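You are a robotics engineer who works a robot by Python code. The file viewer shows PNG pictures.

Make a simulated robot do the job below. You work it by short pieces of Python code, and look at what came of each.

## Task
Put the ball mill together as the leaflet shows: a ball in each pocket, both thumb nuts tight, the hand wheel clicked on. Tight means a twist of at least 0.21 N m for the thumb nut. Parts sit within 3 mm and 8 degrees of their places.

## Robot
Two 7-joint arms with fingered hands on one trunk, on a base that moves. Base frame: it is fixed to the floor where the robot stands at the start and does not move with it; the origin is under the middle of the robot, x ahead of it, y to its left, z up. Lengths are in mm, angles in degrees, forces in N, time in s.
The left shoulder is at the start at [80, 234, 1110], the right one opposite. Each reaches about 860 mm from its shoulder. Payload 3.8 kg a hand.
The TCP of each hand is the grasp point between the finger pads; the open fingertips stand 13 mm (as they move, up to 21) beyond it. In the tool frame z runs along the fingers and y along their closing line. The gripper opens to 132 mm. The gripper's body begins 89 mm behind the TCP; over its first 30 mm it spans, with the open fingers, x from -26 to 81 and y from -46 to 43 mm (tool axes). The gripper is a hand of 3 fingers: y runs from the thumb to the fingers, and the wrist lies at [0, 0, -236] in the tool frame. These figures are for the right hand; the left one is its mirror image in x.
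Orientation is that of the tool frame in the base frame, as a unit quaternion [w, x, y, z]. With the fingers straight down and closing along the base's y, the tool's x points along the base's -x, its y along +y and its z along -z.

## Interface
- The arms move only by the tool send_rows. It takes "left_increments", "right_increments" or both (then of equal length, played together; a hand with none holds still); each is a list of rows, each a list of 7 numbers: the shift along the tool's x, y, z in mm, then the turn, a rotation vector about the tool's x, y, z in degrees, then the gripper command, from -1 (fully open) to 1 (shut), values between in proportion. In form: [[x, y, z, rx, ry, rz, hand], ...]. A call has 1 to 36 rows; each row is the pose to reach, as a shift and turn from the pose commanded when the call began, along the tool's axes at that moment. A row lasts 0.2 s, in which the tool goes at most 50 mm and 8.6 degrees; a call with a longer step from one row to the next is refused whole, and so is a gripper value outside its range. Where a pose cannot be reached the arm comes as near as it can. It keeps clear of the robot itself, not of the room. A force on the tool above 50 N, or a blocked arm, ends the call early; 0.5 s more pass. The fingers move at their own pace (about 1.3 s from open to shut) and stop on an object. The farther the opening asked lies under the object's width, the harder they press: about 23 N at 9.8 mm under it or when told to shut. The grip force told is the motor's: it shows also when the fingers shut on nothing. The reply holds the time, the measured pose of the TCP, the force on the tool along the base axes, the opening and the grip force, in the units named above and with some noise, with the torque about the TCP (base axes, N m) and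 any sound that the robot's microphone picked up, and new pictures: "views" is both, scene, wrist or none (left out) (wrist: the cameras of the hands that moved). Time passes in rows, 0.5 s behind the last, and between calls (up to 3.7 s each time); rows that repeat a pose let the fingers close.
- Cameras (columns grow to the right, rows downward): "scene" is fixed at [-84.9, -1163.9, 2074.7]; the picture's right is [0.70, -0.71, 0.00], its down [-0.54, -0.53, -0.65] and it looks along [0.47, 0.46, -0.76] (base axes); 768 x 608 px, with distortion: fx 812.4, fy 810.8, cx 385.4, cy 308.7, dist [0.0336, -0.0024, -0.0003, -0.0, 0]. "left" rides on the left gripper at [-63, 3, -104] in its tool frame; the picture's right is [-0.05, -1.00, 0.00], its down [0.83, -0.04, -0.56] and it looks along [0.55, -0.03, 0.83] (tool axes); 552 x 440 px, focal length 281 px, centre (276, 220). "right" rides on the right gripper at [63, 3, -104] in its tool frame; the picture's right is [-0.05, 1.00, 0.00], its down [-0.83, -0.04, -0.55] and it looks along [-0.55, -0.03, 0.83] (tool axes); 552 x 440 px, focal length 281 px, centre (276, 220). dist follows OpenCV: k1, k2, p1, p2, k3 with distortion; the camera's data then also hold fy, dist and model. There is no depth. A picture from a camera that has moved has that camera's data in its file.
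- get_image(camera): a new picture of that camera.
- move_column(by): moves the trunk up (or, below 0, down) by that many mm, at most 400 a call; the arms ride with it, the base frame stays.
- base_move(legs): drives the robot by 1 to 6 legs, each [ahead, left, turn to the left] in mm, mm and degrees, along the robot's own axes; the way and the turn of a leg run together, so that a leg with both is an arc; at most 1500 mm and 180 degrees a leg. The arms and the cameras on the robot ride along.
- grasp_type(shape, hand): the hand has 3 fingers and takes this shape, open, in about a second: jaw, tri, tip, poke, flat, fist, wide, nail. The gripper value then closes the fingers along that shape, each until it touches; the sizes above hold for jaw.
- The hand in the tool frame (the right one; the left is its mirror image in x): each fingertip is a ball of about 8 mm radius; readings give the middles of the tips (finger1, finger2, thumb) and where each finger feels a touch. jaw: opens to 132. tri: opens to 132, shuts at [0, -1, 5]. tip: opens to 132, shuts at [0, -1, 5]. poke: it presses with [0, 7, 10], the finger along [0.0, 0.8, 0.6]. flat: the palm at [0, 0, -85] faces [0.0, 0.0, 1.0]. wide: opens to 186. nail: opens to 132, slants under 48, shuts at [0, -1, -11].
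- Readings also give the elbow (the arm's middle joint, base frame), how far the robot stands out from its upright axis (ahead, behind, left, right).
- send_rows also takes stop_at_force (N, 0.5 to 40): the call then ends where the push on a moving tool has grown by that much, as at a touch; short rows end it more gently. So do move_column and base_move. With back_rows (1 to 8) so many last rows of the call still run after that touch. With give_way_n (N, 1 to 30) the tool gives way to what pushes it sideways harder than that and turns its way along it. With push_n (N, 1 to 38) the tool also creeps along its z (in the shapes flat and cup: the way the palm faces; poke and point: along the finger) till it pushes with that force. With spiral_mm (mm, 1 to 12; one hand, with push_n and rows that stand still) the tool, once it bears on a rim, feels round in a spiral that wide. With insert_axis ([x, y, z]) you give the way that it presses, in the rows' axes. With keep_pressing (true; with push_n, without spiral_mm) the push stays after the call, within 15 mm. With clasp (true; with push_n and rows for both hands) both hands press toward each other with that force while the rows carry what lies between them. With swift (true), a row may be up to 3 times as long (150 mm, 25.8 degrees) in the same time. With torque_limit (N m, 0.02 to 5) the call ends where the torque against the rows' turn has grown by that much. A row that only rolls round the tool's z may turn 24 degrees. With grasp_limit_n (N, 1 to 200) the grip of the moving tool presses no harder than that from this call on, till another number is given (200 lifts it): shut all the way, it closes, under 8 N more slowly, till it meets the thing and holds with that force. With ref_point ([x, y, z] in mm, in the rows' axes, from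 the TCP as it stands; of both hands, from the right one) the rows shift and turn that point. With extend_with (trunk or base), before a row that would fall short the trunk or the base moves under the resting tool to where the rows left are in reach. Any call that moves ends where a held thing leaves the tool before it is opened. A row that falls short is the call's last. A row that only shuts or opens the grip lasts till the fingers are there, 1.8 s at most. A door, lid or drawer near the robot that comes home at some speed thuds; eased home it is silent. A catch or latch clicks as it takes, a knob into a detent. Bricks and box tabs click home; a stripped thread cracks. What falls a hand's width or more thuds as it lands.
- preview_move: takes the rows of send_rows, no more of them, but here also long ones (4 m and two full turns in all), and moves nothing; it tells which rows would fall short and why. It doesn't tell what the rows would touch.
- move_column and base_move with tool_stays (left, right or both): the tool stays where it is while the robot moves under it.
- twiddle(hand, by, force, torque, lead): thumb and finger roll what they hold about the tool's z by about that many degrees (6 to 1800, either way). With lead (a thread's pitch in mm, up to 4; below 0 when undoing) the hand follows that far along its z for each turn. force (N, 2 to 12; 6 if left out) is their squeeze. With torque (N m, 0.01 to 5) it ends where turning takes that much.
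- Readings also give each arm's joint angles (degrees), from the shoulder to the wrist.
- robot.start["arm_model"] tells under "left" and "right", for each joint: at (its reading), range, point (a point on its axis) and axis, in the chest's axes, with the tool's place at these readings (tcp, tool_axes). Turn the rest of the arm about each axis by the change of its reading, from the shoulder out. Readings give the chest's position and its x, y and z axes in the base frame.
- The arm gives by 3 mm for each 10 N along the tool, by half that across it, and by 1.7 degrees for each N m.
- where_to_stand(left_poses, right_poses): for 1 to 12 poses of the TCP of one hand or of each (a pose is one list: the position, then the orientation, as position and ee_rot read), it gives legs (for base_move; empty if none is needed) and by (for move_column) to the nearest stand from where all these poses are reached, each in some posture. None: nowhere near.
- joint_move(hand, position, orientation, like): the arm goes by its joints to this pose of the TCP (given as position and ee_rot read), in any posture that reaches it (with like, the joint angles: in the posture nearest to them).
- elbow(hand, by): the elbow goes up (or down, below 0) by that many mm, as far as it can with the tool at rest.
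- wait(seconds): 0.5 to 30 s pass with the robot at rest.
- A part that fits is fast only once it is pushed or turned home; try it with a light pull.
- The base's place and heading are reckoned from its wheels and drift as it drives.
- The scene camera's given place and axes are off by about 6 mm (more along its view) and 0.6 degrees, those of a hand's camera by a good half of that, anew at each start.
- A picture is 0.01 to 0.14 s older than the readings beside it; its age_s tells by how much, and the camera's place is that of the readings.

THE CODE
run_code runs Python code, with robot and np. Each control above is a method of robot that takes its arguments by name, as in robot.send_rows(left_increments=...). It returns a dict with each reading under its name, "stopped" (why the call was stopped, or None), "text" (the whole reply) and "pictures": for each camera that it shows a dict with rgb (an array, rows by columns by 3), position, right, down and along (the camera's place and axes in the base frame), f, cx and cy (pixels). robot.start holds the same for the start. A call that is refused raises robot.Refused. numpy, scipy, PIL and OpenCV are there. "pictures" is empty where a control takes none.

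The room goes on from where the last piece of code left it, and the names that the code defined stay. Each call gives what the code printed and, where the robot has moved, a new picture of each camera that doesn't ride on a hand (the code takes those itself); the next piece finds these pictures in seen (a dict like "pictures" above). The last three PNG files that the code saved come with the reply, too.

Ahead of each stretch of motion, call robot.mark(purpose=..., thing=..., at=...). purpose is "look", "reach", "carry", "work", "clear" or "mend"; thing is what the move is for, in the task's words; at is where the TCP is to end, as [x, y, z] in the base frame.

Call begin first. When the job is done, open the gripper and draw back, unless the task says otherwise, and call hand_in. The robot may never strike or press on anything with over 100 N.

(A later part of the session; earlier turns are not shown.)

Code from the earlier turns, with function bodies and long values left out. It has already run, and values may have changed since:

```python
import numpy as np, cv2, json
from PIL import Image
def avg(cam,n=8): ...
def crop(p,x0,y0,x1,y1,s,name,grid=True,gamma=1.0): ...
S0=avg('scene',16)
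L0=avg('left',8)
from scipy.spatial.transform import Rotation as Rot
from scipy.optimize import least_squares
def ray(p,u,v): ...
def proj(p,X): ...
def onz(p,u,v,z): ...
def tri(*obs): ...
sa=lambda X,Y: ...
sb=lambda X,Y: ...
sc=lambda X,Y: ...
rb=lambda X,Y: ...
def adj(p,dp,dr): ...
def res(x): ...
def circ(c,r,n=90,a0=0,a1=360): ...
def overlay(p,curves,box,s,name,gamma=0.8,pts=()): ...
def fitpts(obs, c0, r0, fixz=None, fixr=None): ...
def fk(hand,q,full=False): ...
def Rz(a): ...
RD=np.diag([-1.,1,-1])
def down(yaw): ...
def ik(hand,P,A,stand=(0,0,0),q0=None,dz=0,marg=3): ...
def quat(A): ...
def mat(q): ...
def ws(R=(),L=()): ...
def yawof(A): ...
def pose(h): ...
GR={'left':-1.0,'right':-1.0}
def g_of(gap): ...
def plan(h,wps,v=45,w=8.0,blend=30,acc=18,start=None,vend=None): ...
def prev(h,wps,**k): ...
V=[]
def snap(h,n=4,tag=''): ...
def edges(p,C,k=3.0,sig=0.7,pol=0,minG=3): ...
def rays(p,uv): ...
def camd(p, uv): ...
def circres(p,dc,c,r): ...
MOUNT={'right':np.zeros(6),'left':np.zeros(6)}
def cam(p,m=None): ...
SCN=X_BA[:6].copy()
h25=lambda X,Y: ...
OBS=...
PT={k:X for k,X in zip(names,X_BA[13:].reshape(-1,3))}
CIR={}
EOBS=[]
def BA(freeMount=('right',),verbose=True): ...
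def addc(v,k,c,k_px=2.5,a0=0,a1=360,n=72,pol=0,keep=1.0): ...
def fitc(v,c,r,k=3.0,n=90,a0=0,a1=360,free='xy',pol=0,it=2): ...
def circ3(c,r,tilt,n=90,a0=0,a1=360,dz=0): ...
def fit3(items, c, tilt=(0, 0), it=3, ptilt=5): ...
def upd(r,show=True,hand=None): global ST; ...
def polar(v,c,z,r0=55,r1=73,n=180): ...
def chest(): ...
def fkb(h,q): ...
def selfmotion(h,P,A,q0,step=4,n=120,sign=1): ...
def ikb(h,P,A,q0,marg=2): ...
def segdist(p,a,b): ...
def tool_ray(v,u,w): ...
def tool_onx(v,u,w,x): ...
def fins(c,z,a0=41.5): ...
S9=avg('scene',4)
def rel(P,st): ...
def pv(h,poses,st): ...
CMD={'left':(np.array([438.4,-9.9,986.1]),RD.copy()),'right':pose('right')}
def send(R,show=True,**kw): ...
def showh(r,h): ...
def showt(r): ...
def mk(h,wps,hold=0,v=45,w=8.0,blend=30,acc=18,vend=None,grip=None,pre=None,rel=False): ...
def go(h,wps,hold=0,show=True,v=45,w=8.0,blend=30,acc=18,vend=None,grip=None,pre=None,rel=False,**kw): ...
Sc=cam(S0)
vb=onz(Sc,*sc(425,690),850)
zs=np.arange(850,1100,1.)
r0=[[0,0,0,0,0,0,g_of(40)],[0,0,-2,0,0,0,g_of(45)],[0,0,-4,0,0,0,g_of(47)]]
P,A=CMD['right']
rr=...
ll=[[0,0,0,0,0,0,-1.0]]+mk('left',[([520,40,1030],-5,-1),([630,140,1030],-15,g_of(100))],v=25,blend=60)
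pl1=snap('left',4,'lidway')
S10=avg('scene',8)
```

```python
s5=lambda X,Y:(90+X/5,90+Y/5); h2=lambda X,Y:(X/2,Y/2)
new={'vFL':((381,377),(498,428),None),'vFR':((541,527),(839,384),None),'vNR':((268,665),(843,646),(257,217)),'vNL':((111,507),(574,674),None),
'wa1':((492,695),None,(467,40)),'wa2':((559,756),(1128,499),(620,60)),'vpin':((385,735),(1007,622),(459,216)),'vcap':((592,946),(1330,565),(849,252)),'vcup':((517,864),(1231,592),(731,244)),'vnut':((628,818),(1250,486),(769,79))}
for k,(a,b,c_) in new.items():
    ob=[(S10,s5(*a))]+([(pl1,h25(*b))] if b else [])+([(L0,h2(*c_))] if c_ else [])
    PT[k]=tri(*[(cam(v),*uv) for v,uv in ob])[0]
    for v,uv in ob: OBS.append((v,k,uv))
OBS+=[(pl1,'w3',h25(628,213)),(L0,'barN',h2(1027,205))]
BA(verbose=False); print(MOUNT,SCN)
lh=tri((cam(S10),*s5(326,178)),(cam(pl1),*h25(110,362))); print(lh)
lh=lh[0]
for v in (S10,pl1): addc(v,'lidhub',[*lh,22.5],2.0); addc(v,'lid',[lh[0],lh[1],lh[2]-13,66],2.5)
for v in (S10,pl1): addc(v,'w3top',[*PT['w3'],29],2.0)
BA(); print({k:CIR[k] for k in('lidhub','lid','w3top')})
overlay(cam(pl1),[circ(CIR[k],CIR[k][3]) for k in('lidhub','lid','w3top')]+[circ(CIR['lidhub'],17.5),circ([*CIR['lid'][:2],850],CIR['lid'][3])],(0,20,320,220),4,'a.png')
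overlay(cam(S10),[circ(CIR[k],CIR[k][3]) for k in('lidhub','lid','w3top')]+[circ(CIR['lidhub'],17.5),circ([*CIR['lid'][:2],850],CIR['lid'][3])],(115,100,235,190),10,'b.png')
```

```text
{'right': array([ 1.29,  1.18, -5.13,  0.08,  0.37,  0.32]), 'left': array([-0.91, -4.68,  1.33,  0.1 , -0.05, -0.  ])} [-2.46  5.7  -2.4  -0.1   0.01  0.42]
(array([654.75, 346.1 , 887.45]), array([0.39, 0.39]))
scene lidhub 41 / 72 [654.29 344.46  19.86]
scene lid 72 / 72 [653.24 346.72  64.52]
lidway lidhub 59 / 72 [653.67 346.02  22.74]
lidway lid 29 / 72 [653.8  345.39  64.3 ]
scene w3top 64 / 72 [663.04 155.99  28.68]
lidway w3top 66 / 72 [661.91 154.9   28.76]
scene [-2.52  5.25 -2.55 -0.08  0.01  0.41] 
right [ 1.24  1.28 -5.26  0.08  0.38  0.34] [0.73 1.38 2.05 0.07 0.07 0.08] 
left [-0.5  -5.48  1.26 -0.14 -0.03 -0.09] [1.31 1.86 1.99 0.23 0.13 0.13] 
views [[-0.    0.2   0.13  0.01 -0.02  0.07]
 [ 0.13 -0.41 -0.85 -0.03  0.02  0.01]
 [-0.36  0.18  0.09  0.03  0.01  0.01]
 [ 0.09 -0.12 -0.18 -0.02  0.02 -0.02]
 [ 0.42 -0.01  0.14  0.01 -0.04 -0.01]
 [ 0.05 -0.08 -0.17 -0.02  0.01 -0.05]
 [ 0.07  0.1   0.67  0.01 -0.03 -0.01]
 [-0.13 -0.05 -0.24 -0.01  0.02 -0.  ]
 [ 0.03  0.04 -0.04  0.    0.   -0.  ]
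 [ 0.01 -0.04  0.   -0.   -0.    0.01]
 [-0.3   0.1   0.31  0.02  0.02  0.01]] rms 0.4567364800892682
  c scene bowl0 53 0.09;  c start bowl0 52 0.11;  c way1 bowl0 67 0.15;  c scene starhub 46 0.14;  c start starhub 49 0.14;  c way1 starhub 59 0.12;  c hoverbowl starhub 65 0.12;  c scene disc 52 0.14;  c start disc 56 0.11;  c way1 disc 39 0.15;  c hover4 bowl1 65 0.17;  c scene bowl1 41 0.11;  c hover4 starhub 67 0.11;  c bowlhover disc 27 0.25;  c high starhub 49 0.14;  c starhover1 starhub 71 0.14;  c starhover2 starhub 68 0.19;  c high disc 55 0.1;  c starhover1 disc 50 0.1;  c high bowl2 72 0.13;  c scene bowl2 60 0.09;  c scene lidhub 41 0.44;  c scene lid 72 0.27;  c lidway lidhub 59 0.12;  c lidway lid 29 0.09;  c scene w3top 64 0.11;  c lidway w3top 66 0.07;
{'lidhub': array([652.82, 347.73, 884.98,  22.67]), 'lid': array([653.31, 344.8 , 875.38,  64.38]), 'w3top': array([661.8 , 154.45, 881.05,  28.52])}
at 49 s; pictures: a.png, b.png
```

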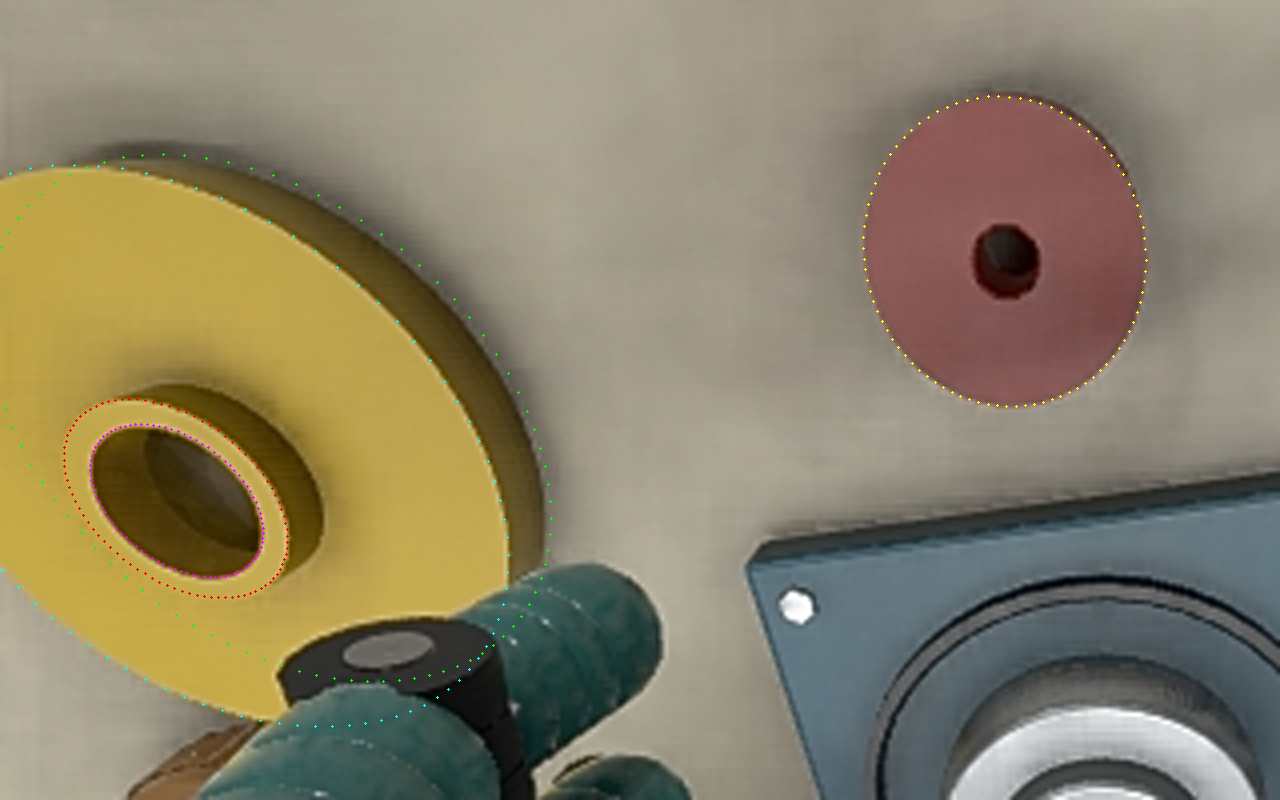

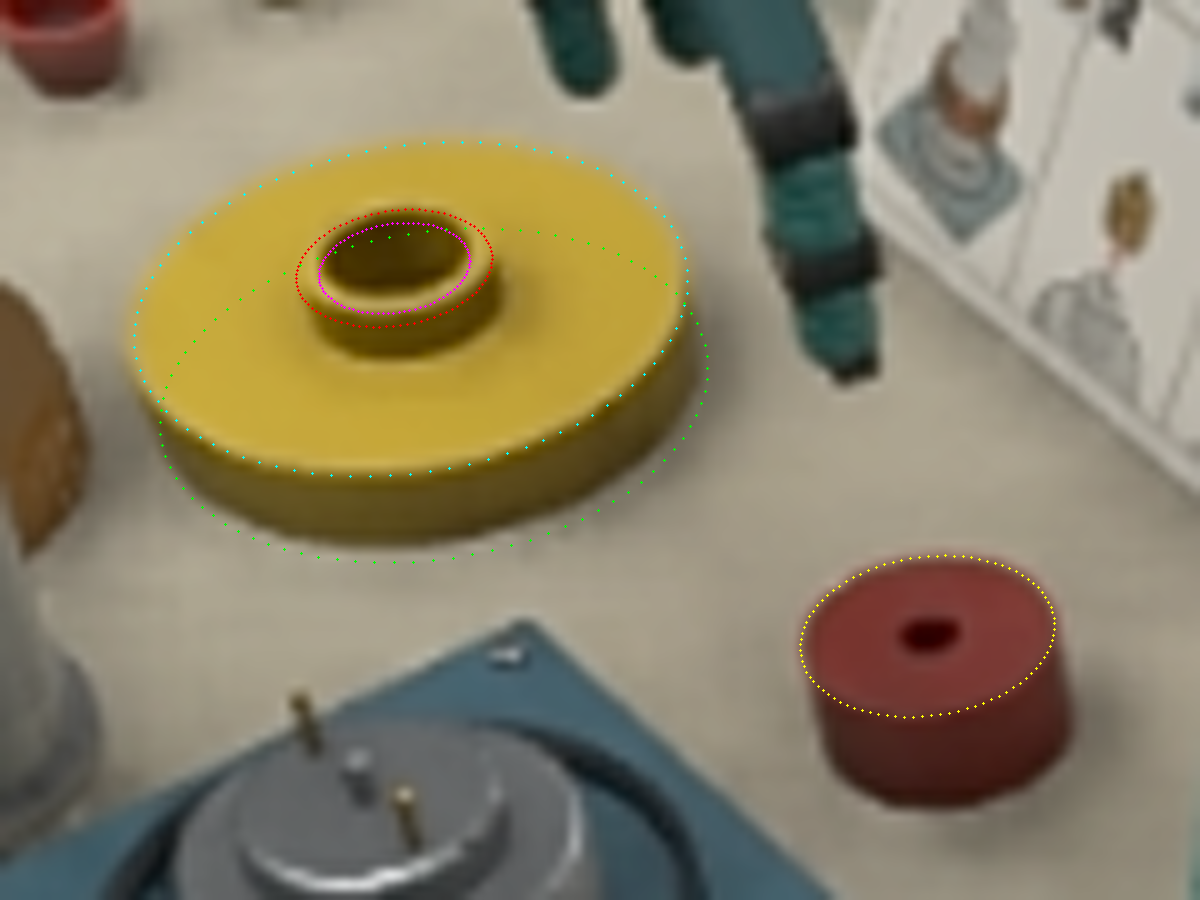

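```python
def tipnom(v):
    T=v['tips'].copy(); s=1 if v['hand']=='right' else -1
    T[0,0]=12*s;T[1,0]=-12*s;T[2,0]=0; T[:2,1]=T[:2,1].mean(); T[:2,2]=0.5*(T[:2,2].mean()+5.0); T[2,2]=0.5*(T[2,2]+4.2); return T
def tipedges(v,show=None):
    q=cam(v); out=[]
    for i,t in enumerate(tipnom(v)):
        c=v['tcp']+v['A']@t; sy=np.sign(t[1]); dip=v['tcp']+v['A']@(t+[0,sy*(8+ (74-abs(t[1]))*0.2-6),-22])
        d=c-q['position']; d/=np.linalg.norm(d); a=c-dip; a-=d*(a@d); a/=np.linalg.norm(a); b=np.cross(d,a)
        # bias the arc toward the pad side
        inward=v['A']@np.array([0,-sy,0]); sg=np.sign(b@inward)
        th=np.radians(np.linspace(-35,85,25))*sg
        C=c+8.1*(np.cos(th)[:,None]*a+np.sin(th)[:,None]*b)
        e=edges(q,C,6,sig=0.8,minG=4)
        if len(e)>8: out.append((t,camd(v,e),e))
    return out
TOBS=[]
views=[v for v in V if v['tag'] in('start','starhover1','starhover2','lidway','afterstar','high')]+[v for v in V if v['tag']=='starover'][:1]
tiles=[]
for v in views:
    im=np.ascontiguousarray(cv2.resize((255*(v['rgb']/255.)**0.6).astype(np.uint8),None,fx=2,fy=2,interpolation=cv2.INTER_CUBIC))
    for t,dc,e in tipedges(v):
        TOBS.append((v,t,dc))
        for u in e: cv2.circle(im,(int(u[0]*2),int(u[1]*2)),1,(255,0,0),-1)
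    tiles.append(im[280:480,100:1000])
Image.fromarray(np.vstack(tiles)).save('a.png')
def tipres(q,v,t,dc,r):
    c=v['tcp']+v['A']@t; d=c-q['position']; L=np.linalg.norm(d); B=np.array([q['right'],q['down'],q['along']]); w=dc@B; w/=np.linalg.norm(w,axis=1)[:,None]
    return (np.arccos(np.clip(w@d/L,-1,1))-np.arcsin(r/L))*L
for h in('right','left'):
    def f(x):
        return np.r_[np.concatenate([tipres(cam(v,np.r_[x[:3],MOUNT[h][3:]]),v,t,dc,x[3])/0.3 for v,t,dc in TOBS if v['hand']==h]),x[:3]/3,(x[3]-8)/0.3]
    s=least_squares(f,np.r_[0,0,0,8.],loss='cauchy'); print(h,s.x,np.median(np.abs(s.fun)),MOUNT[h])
for v in V: print(v['tag'],(v['A'].T@(v['position']-v['tcp'])).round(1),end='; ')
```

```text
right [ 0.6  -0.89 -3.26  8.77] 2.185310196798562 [ 1.24  1.28 -5.26  0.08  0.38  0.34]
left [-1.51 -6.27  4.7   8.15] 0.9486815197377195 [-0.5  -5.48  1.26 -0.14 -0.03 -0.09]
start [  63.3    2.8 -104.9]; start [ -62.3    4.2 -106.7]; way1 [  62.4    2.7 -105.2]; hoverbowl [  63.3    2.7 -104.5]; hover2 [  63.3    2.7 -104.5]; hover3 [  63.1    2.6 -104.4]; hover4 [  63.2    2.7 -104.5]; bowlgrip [  64.1    3.6 -104.7]; bowlhover [  62.5    1.7 -104.6]; bowltouch [  63.5    2.1 -106. ]; bowltouch2 [  62.8    1.8 -103.5]; starhover1 [  62.9    1.4 -103.7]; high [  61.3    2.6 -105.3]; starhover2 [  62.     1.9 -105.9]; stargrip [  62.4    2.3 -105.1]; starover [  63.4    4.1 -105.9]; stardown [  63.5    1.9 -105.2]; starlift [  62.     2.5 -103.8]; starover [  63.     3.2 -104.7]; starin [  63.9    2.3 -104.3]; lidway [ -60.9    3.  -104.4]; afterstar [  62.2    3.1 -105.7];
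at 49 s; pictures: a.png
```

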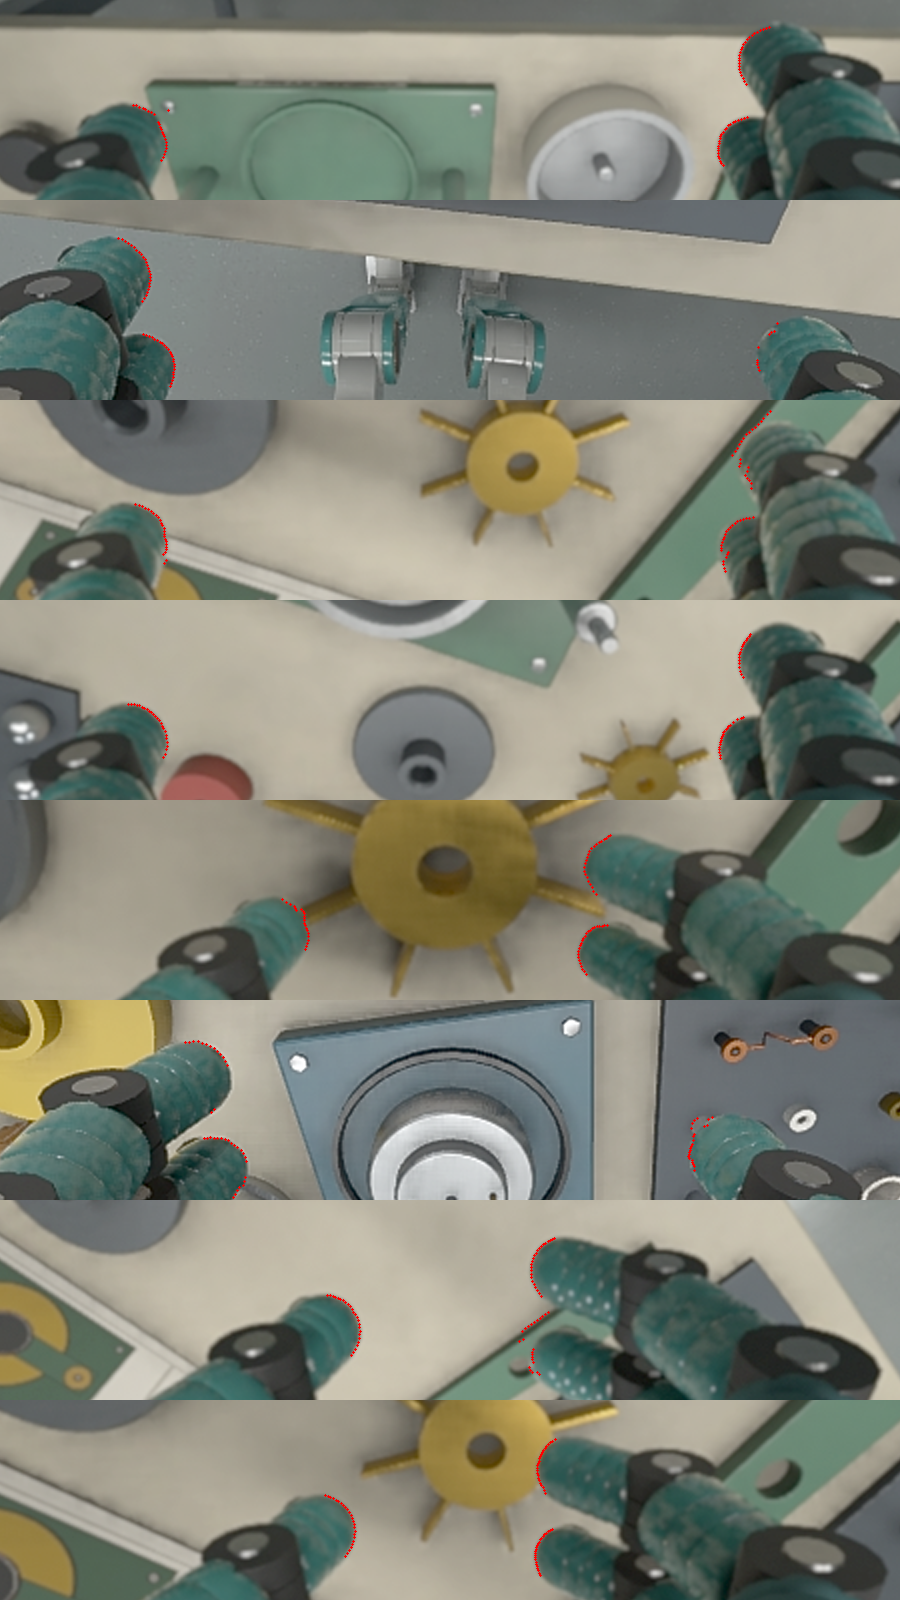

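```python
OFF={'right':np.array([62.9,2.6,-104.6]),'left':np.array([-62.9,2.6,-104.6])}
def orth(M): u,_,vt=np.linalg.svd(M); return u@vt
Bm=lambda v:orth(np.array([v['right'],v['down'],v['along']]).T)
ROTM={'right':orth(np.mean([v['A'].T@Bm(v) for v in V if v['hand']=='right'],0))}
Mx=np.diag([-1.,1,1]); ROTM['left']=Mx@ROTM['right']@np.diag([-1.,1,1]); print(ROTM['left'],L0['A'].T@Bm(L0),pl1['A'].T@Bm(pl1))
def fixv(v):
    v.setdefault('tcp_read',v['tcp']); v['A']=Bm(v)@ROTM[v['hand']].T; v['tcp']=v['position']-v['A']@OFF[v['hand']]; return v
for v in V: fixv(v)
_snap=snap
def snap(h,n=3,tag=''): return fixv(_snap(h,n,tag))
def BA(verbose=True):
    pn=sorted({k for _,k,_ in OBS}); cn=sorted({k for _,k,_ in EOBS}); views=[]
    for v,_,_ in OBS+EOBS:
        if 'hand' in v and not any(v is u for u in views): views.append(v)
    vi={id(u):i for i,u in enumerate(views)}
    x0=np.r_[SCN,MOUNT['right'],MOUNT['left'],np.zeros(6*len(views)),np.ravel([PT[k] for k in pn]),np.ravel([CIR[k] for k in cn]),SHIFT[1],8.3]
    o1=18+6*len(views); o2=o1+3*len(pn); o3=len(x0)-5
    mo=lambda x,h:x[6:12] if h=='right' else x[12:18]
    def cams(x):
        D={}
        for v,_,_ in OBS+EOBS:
            if id(v) in D: continue
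            if 'hand' in v:
                i=vi[id(v)]; e=x[18+6*i:24+6*i]; q=cam(v,mo(x,v['hand']),x[o3:o3+4]); D[id(v)]=adj(q,e[:3],e[3:])
            else: D[id(v)]=cam(v,x[:6])
        return D
    def f(x):
        D=cams(x); X=x[o1:o2].reshape(-1,3); Cc=x[o2:o3].reshape(-1,4); g=lambda k:X[pn.index(k)]
        r=[x[:3]/6,x[3:6]/.5,x[6:9]/3.5,x[9:12]/.35,x[12:15]/3.5,x[15:18]/.35,(x[18:o1].reshape(-1,6)/[.4,.4,.4,.06,.06,.06]).ravel(),x[o3:o3+4]/[20,20,.3,1],(x[-1:]-8.2)/.2]
        for v,k,uv in OBS: r.append((proj(D[id(v)],g(k))-uv)/(0.5 if 'hand' in v else 0.4))
        for v,k,dc in EOBS:
            c=Cc[cn.index(k)]; r.append(circres(D[id(v)],dc,c[:3],c[3])/0.3*np.sqrt(min(1,12/len(dc))))
        for v,t,dc in TOBS: r.append(tipres(cam(v,mo(x,v['hand']),np.zeros(4)),v,t,dc,x[-1])/0.5*np.sqrt(1.5/len(dc)))
        for grp in (['boltNL','boltFR','boltNR','boltFL'],['barC','barF','barN'],['plateNL','plateFL','plateFR','plateNR'],['trayNL','trayFL'],['vFL','vFR','vNL','vNR'],['postL','postR']):
            grp=[k for k in grp if k in pn]; r.append(np.array([g(k)[2]-g(grp[0])[2] for k in grp[1:]])/.2)
        C=lambda k:Cc[cn.index(k)]
        r.append((C('bowl0')[2:]-C('bowl1')[2:])/.05); r.append([(C('starhub')[2]-865.0)/0.4,(g('w1')[2]-g('w3')[2])/.3,(C('w3top')[2]-g('w3')[2])/1]); r.append((C('lidhub')[:2]-C('lid')[:2])/.1)
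        return np.concatenate(r)
    s=least_squares(f,x0,loss='soft_l1',f_scale=1.2,max_nfev=25); x=s.x
    SCN[:]=x[:6]; MOUNT['right']=x[6:12]; MOUNT['left']=x[12:18]; SHIFT[1]=x[o3:o3+4]
    for k,X in zip(pn,x[o1:o2].reshape(-1,3)): PT[k]=X
    for k,X in zip(cn,x[o2:o3].reshape(-1,4)): CIR[k]=X
    cov=np.linalg.pinv(s.jac.T@s.jac); sd=np.sqrt(np.diag(cov))
    print('scene',SCN,'\nright',MOUNT['right'],sd[6:12],'\nleft',MOUNT['left'],sd[12:18],'shift',SHIFT[1],'tip r',x[-1],'rms',np.sqrt(np.mean(s.fun**2)))
    if verbose:
        D=cams(x); print({v['tag']:x[18+6*i:21+6*i].round(1).tolist() for i,v in enumerate(views)})
        for v,k,uv in OBS:
            e=proj(D[id(v)],PT[k])-uv
            if np.linalg.norm(e)>1.0: print('  big',v.get('tag','scene'),k,e)
SHIFT={1:np.zeros(4)}
PIV=np.array([470.,-517,0])
def toW(P,sh):   # robot-reckoned frame of stand 1 -> world frame of the start
    return Rz(sh[3])@(np.asarray(P,float)-PIV)+PIV+sh[:3]
def cam(p,m=None,sh=None):
    if 'hand' not in p:
        m=SCN if m is None else m; return adj(p,m[:3],m[3:])
    m=MOUNT[p['hand']] if m is None else m
    B=np.array([p['right'],p['down'],p['along']]).T
    q=adj(p,B@m[:3],B@m[3:])
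    if p['stand']>0:
        sh=SHIFT[p['stand']] if sh is None else sh; q=adj(q,toW(q['position'],sh)-q['position'],[0,0,sh[3]])
    return q
# clean tip edges
TOBS=[]
for h,m0 in (('right',[.6,-.9,-3]),('left',[-1.5,-6,4])): MOUNT[h][:3]=m0
for v in views:
    for t,dc,e in tipedges(v):
        r=tipres(cam(v),v,t,dc,8.3); ok=np.abs(r-np.median(r))<0.7
        if ok.sum()>12: TOBS.append((v,t,dc[ok]))
EOBS[:]=[e for e in EOBS if not(e[1]=='lidhub' and e[0] is S10)]
BA()
print([(v['tag'],np.median(tipres(cam(v),v,t,dc,8.3)).round(1)) for v,t,dc in TOBS]); print(CIR)
```

```text
[[-0.05  0.83  0.55]
 [-1.   -0.04 -0.03]
 [ 0.   -0.56  0.83]] [[-0.05  0.83  0.56]
 [-1.   -0.04 -0.03]
 [ 0.   -0.56  0.83]] [[-0.05  0.83  0.55]
 [-1.   -0.04 -0.03]
 [-0.   -0.55  0.83]]
scene [-2.29  3.56 -1.77 -0.1   0.05  0.46] 
right [ 0.93  0.04 -4.15  0.09  0.41  0.3 ] [0.22 0.27 0.52 0.07 0.07 0.07] 
left [-3.09 -4.47  2.63  0.21  0.04 -0.05] [0.51 0.62 0.61 0.21 0.13 0.11] shift [ 0.  0. -0. -0.] tip r 8.268234425972516 rms 0.38829059909329794
{'start': [0.1, -0.7, -0.1], 'way1': [0.1, -0.6, -0.9], 'hoverbowl': [-0.7, 0.3, 0.1], 'bowlhover': [0.1, -0.1, -0.3], 'bowlgrip': [0.3, 0.1, 0.1], 'high': [0.1, -0.1, -0.2], 'starhover1': [0.1, 0.2, 0.7], 'starhover2': [-0.1, 0.2, -0.4], 'lidway': [0.2, -0.0, 0.2], 'hover4': [-0.7, 0.2, 0.4]}
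[('start', np.float64(0.3)), ('start', np.float64(0.2)), ('start', np.float64(-0.2)), ('start', np.float64(0.0)), ('start', np.float64(0.3)), ('start', np.float64(-0.7)), ('starhover1', np.float64(-0.9)), ('starhover1', np.float64(0.7)), ('high', np.float64(-0.4)), ('high', np.float64(-0.7)), ('high', np.float64(0.7)), ('starhover2', np.float64(-0.0)), ('starhover2', np.float64(0.2)), ('starhover2', np.float64(-0.4)), ('lidway', np.float64(-0.0)), ('afterstar', np.float64(0.5)), ('afterstar', np.float64(0.0)), ('afterstar', np.float64(0.4)), ('starover', np.float64(0.1)), ('starover', np.float64(-0.7))]
{'bowl0': array([ 470.09, -308.38,  892.97,   60.12]), 'starhub': array([ 605.07, -303.93,  867.21,   24.6 ]), 'disc': array([ 627.4 , -463.79,  860.2 ,   50.68]), 'bowl1': array([ 477.59, -279.12,  892.97,   60.11]), 'bowl2': array([ 470.11, -517.66,  909.21,   60.2 ]), 'lidhub': array([653.37, 348.82, 885.42,  22.84]), 'lid': array([653.36, 348.82, 871.52,  64.68]), 'w3top': array([662.03, 156.9 , 877.37,  28.83])}
at 49 s; pictures: none, as the robot has not moved
```

```python
c=CIR['lidhub']
robot.mark(purpose='reach',thing='lid',at=[c[0],c[1],884])
go('left',[([c[0],c[1]-30,1000],-28,g_of(66)),([c[0],c[1],915],-30,g_of(60))],blend=50,hold=1)
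pl2=snap('left',3,'lidhover'); print(pl2['tcp'],fitc(pl2,c[:3],c[3],4,free='xyz'),fitc(pl2,CIR['lid'][:3],CIR['lid'][3],4,free='xyz'))
overlay(cam(pl2),[circ(CIR[k],CIR[k][3]) for k in('lidhub','lid')],(0,0,552,440),2.5,'a.png',pts=[pl2['tcp']+pl2['A']@t for t in tipnom(pl2)])
```

```text
left t 51.7 P [655.1, 348.8, 917.2] e [ 1.7 -0.   2.2] yaw -29.8 tilt [0.14 0.08] F [0.3, 0.5, 0.8]  T [0.06, -0.01, -0.03] gap 59.9 grip 0.0 
   tips [[-11.5, 38.6, 4.9], [12.2, 37.9, 5.1], [0.2, -38.8, 4.4]] touch None q [ 107.   59.  -71.   50.  -88.   94. -105.]
[653.64 350.96 916.82] (array([655.5 , 349.51, 886.06]), 22.84, 81) (array([655.37, 349.55, 871.86]), 64.68, 75)
at 52 s; pictures: scene, a.png
```

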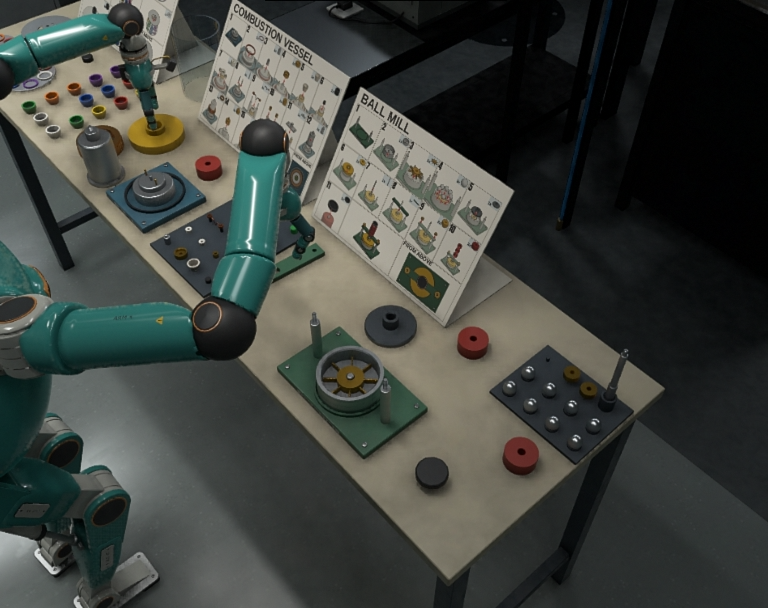

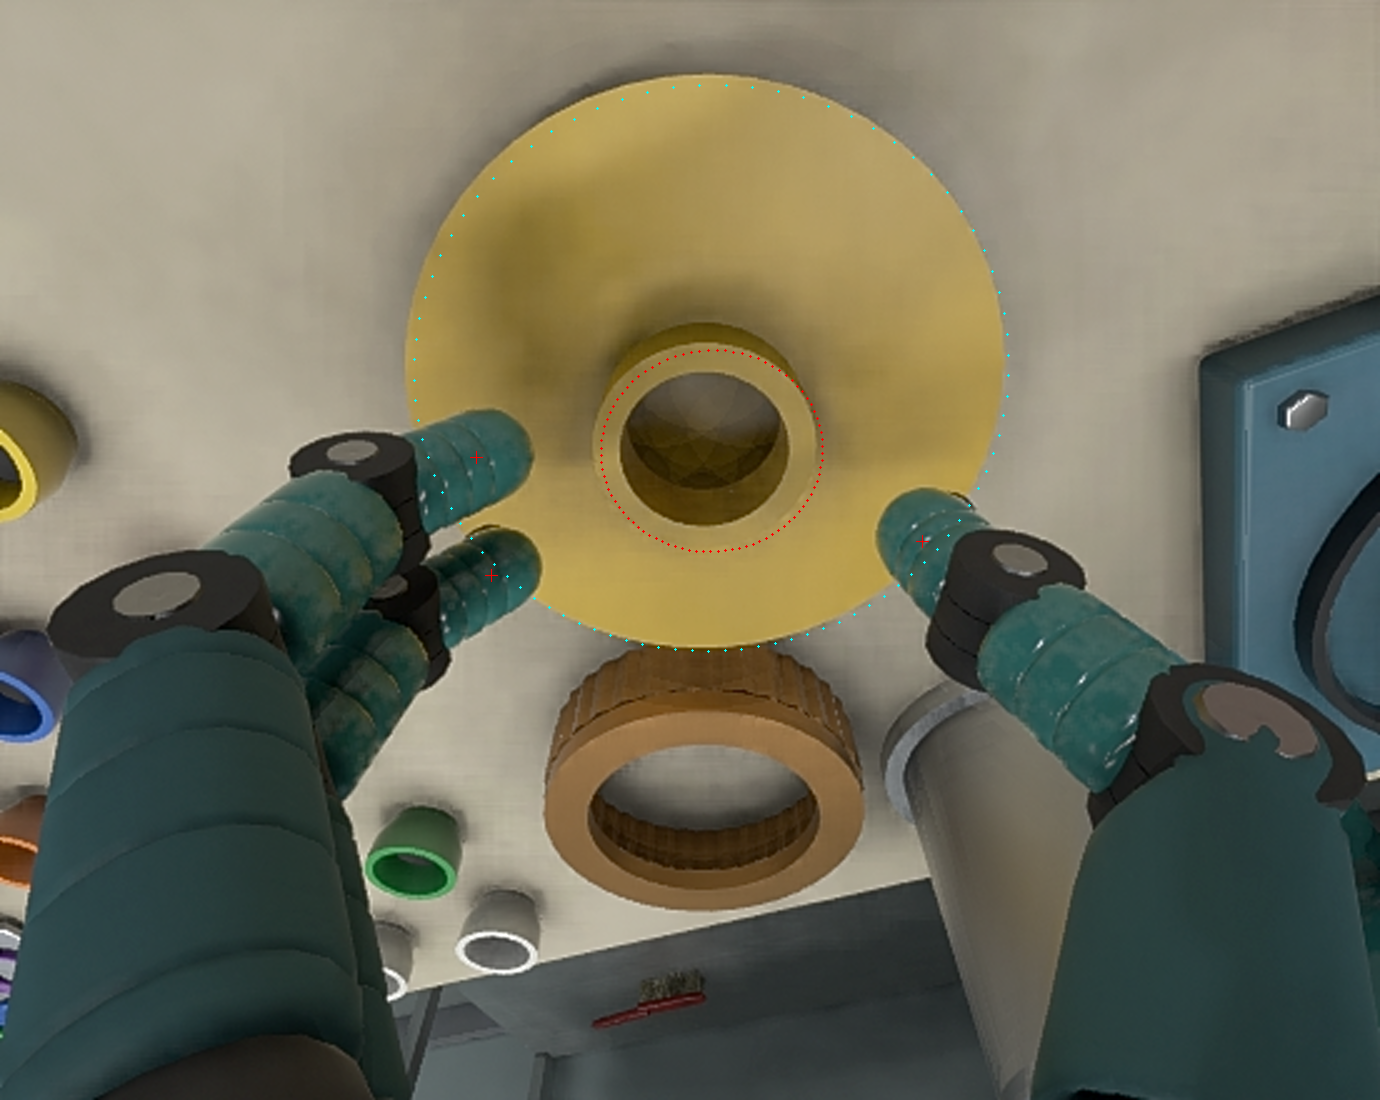

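```python
def by(h,d): return CMD[h][0]+np.array(d,float)
d=np.array([655.45,349.5,0])-[*pl2['tcp'][:2],0]
go('left',[(by('left',d-[0,0,12]),None),(by('left',d-[0,0,30.3]),None)],v=16,blend=6,hold=0,grip=1.0)
p=snap('left',2,'lidgrip'); print(p['tcp'],fitc(p,[655.4,349.5,871.9],64.68,4,free='xyz'))
crop(p,0,0,552,440,2,'a.png')
```

```text
left t 54.2 P [657.0, 348.3, 886.2] e [1.8 0.9 1.5] yaw -29.9 tilt [0.14 0.08] F [0.5, 0.5, 0.4]  T [0.02, 0.0, -0.05] gap 39.0 grip 23.3 
   tips [[-12.2, 27.8, 4.8], [12.0, 26.9, 4.9], [-0.4, -27.4, 3.1]] touch [[-7.4, 23.2, 5.2], [10.4, 21.8, 5.2], [-0.5, -21.2, 2.1]] q [ 104.   58.  -71.   51.  -88.   91. -104.]
[655.14 348.   885.12] (array([655.52, 349.12, 871.15]), 64.68, 72)
at 54 s; pictures: scene, a.png
```

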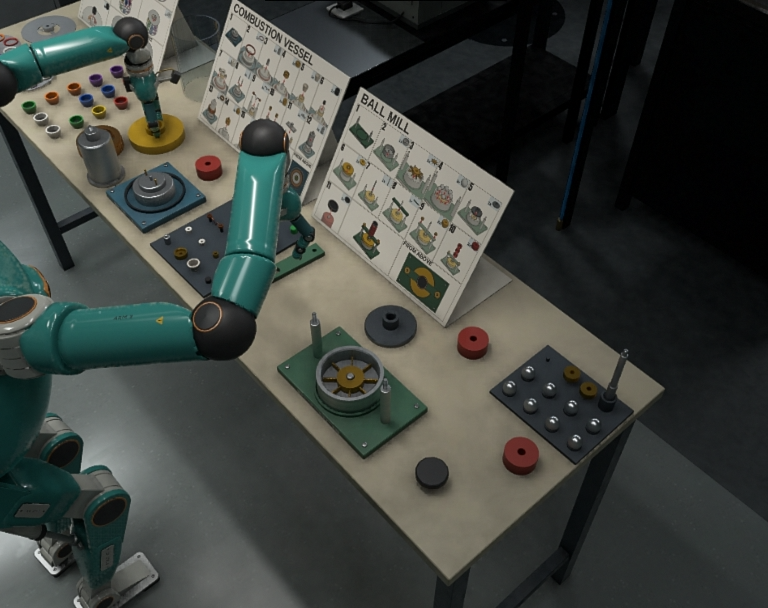

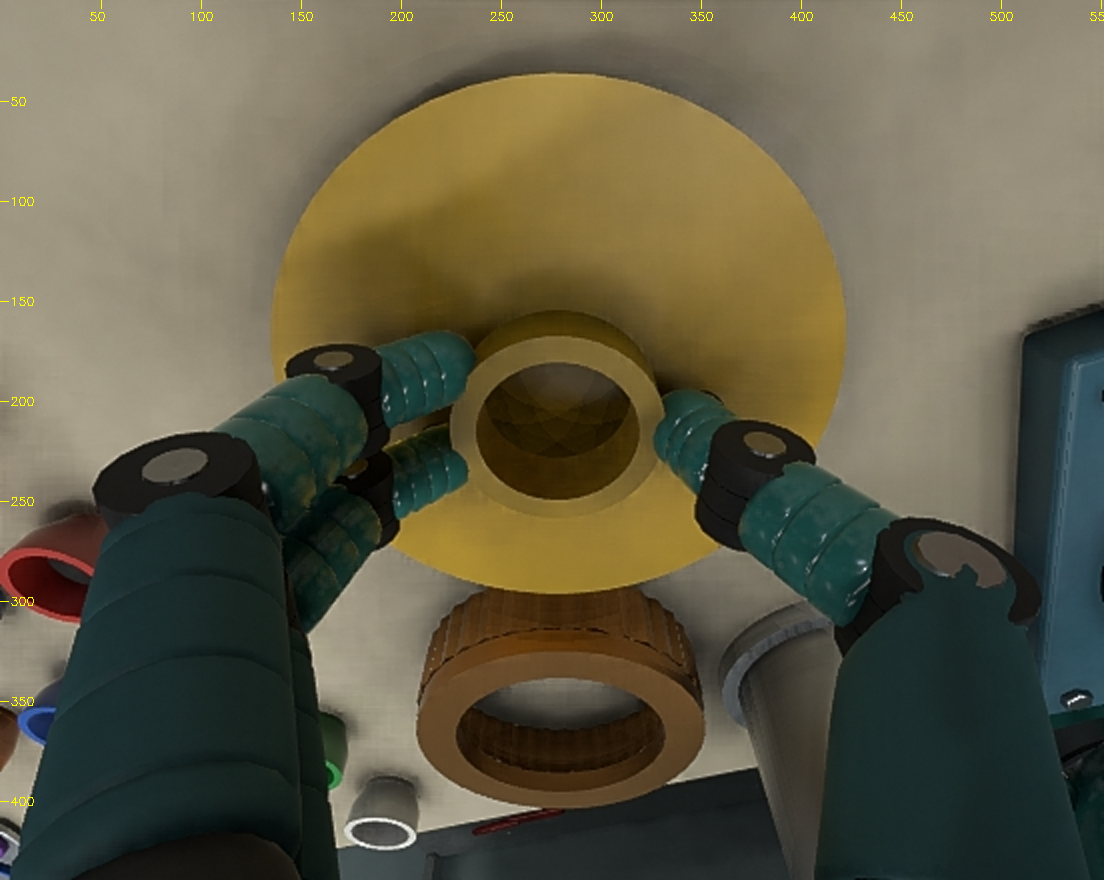

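```python
robot.mark(purpose='carry',thing='lid',at=[365,230,1030])
go('left',[(by('left',[0,0,22]),None)],v=10,acc=4)
p=snap('left',2,'lidlift'); 
y,ok=fit3([(p,64.68,0,0,360,4),(p,22.84,14,0,360,3)],p['tcp']+[0,1,-14],(0,0)); print(y,ok,y[:3]-p['tcp'])
overlay(cam(p),[circ3(y[:3],64.68,y[3:]),circ3(y[:3],22.84,y[3:],dz=14)],(100,20,452,330),3,'a.png')
prev('left',[([660,330,1030],-30),([520,200,1040],-30),([365,230,1030],-30)])
```

```text
left t 55.5 P [657.1, 347.2, 908.4] e [ 1.9 -0.2  1.7] yaw -29.9 tilt [0.14 0.08] F [0.4, 0.4, -3.3]  T [-0.04, 0.03, 0.02] gap 39.0 grip 22.9 
   tips [[-12.2, 27.8, 4.8], [12.0, 26.9, 4.9], [-0.4, -27.4, 3.1]] touch [[-8.0, 22.5, 5.5], [10.1, 22.2, 5.0], [-0.2, -21.3, 3.5]] q [ 106.   59.  -71.   50.  -88.   93. -105.]
[655.19 348.88 893.82  -0.19   0.15] 0.943089430894309 [  0.37   1.03 -14.07]
14 rows: every row is in reach
left fingertips at the last pose, as now bent (base frame): [[388.0, 248.0, 1025.0], [367.0, 260.0, 1025.0], [351.0, 207.0, 1027.0]]
at 56 s; pictures: scene, a.png
```

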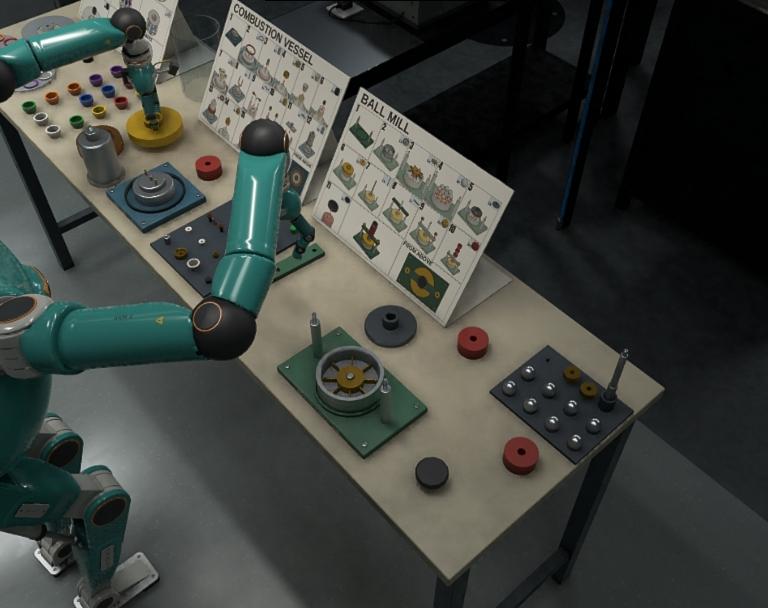

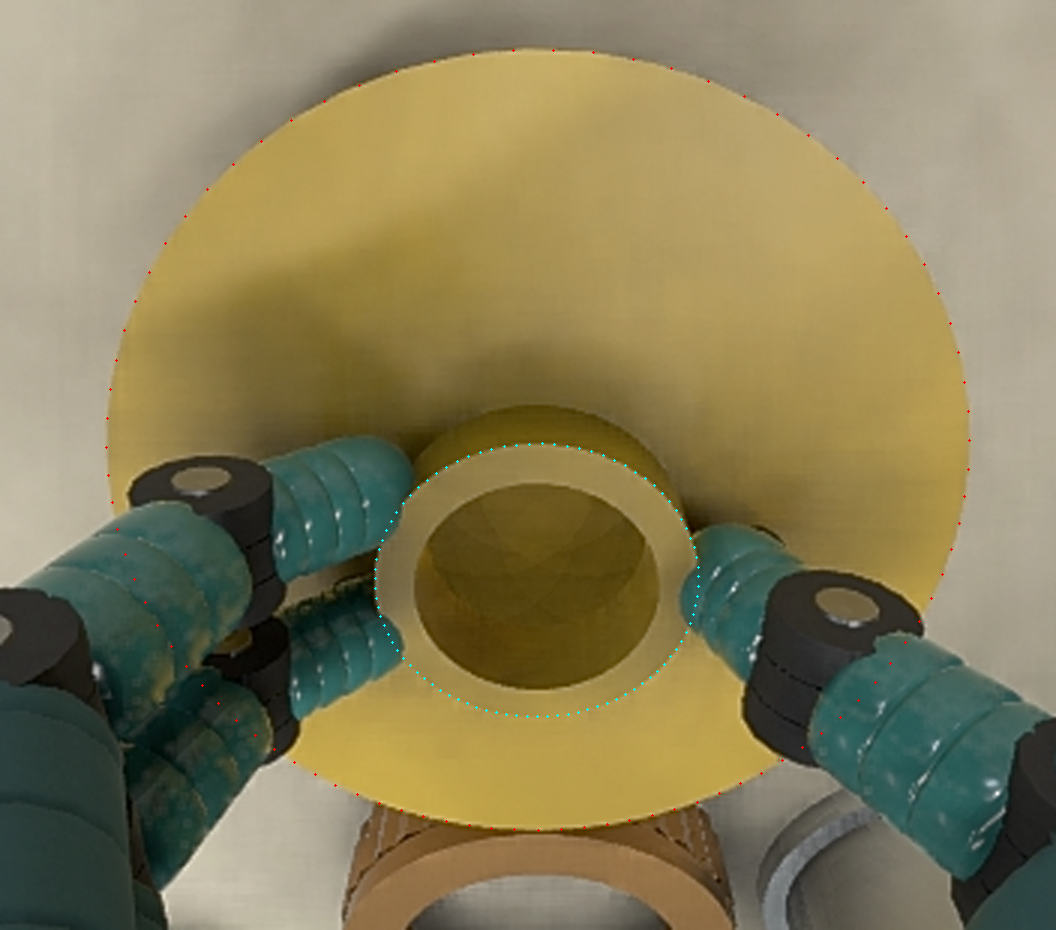

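```python
go('left',[([655,330,1020],-30),([520,210,1035],-30),([360,226,1030],-30)],v=36,acc=10,vend=8,blend=70)
robot.mark(purpose='reach',thing='ball',at=[601,-843,1060])
r=robot.base_move(legs=[[152,-473,-4]]); upd(r,False); showh(r,'left'); showh(r,'right'); showt(r); print(r['robot x, y, heading'],r['chest position'])
STAND=1
pr1=snap('right',4,'B1'); pl3=snap('left',3,'B1l'); S11=avg('scene',6)
crop(pr1,0,0,552,440,2.5,'a.png',gamma=0.8); crop(pl3,0,0,552,440,2.5,'b.png',gamma=0.8)
```

```text
left t 59.1 P [360.1, 227.1, 1031.7] e [0.1 1.1 1.7] yaw -29.8 tilt [0.25 0.05] F [0.3, -0.5, -2.3]  T [0.0, -0.06, 0.05] gap 38.8 grip 23.2 
   tips [[-12.2, 27.8, 4.8], [12.0, 26.9, 4.9], [-0.4, -27.4, 3.1]] touch [[-8.2, 21.9, 4.2], [9.9, 22.2, 4.1], [-1.6, -21.3, 3.1]] q [116.  88. -59. 129. -62. 100. -48.]
left t 63.7 P [514.7, -267.9, 1031.7] e [ 154.7 -493.9    1.7] yaw -33.6 tilt [0.14 0.08] F [0.1, -0.6, -2.2]  T [-0.02, 0.01, -0.02] gap 38.8 grip 23.2 
   tips [[-12.2, 27.8, 4.8], [12.0, 26.9, 4.9], [-0.4, -27.4, 3.1]] touch [[-8.2, 21.8, 6.0], [9.7, 21.2, 4.8], [-0.9, -20.5, 3.3]] q [116.  88. -59. 129. -62. 100. -48.]
right t 63.7 P [606.2, -830.2, 1059.8] e [ 116.2 -500.2   -0.2] yaw 41.1 tilt [ 0.01 -0.36] F [0.9, 0.0, 0.2]  T [0.02, -0.04, 0.02] gap 40.4 grip 0.1 
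   tips [[11.8, 28.5, 5.1], [-12.5, 28.4, 4.9], [0.0, -28.9, 3.8]] touch None q [111.  85. -59.  96. -74. 110.  87.]
[142.4, -472.9, -3.9] [173.5, -472.7, 1097.5]
at 64 s; pictures: scene, a.png, b.png
```

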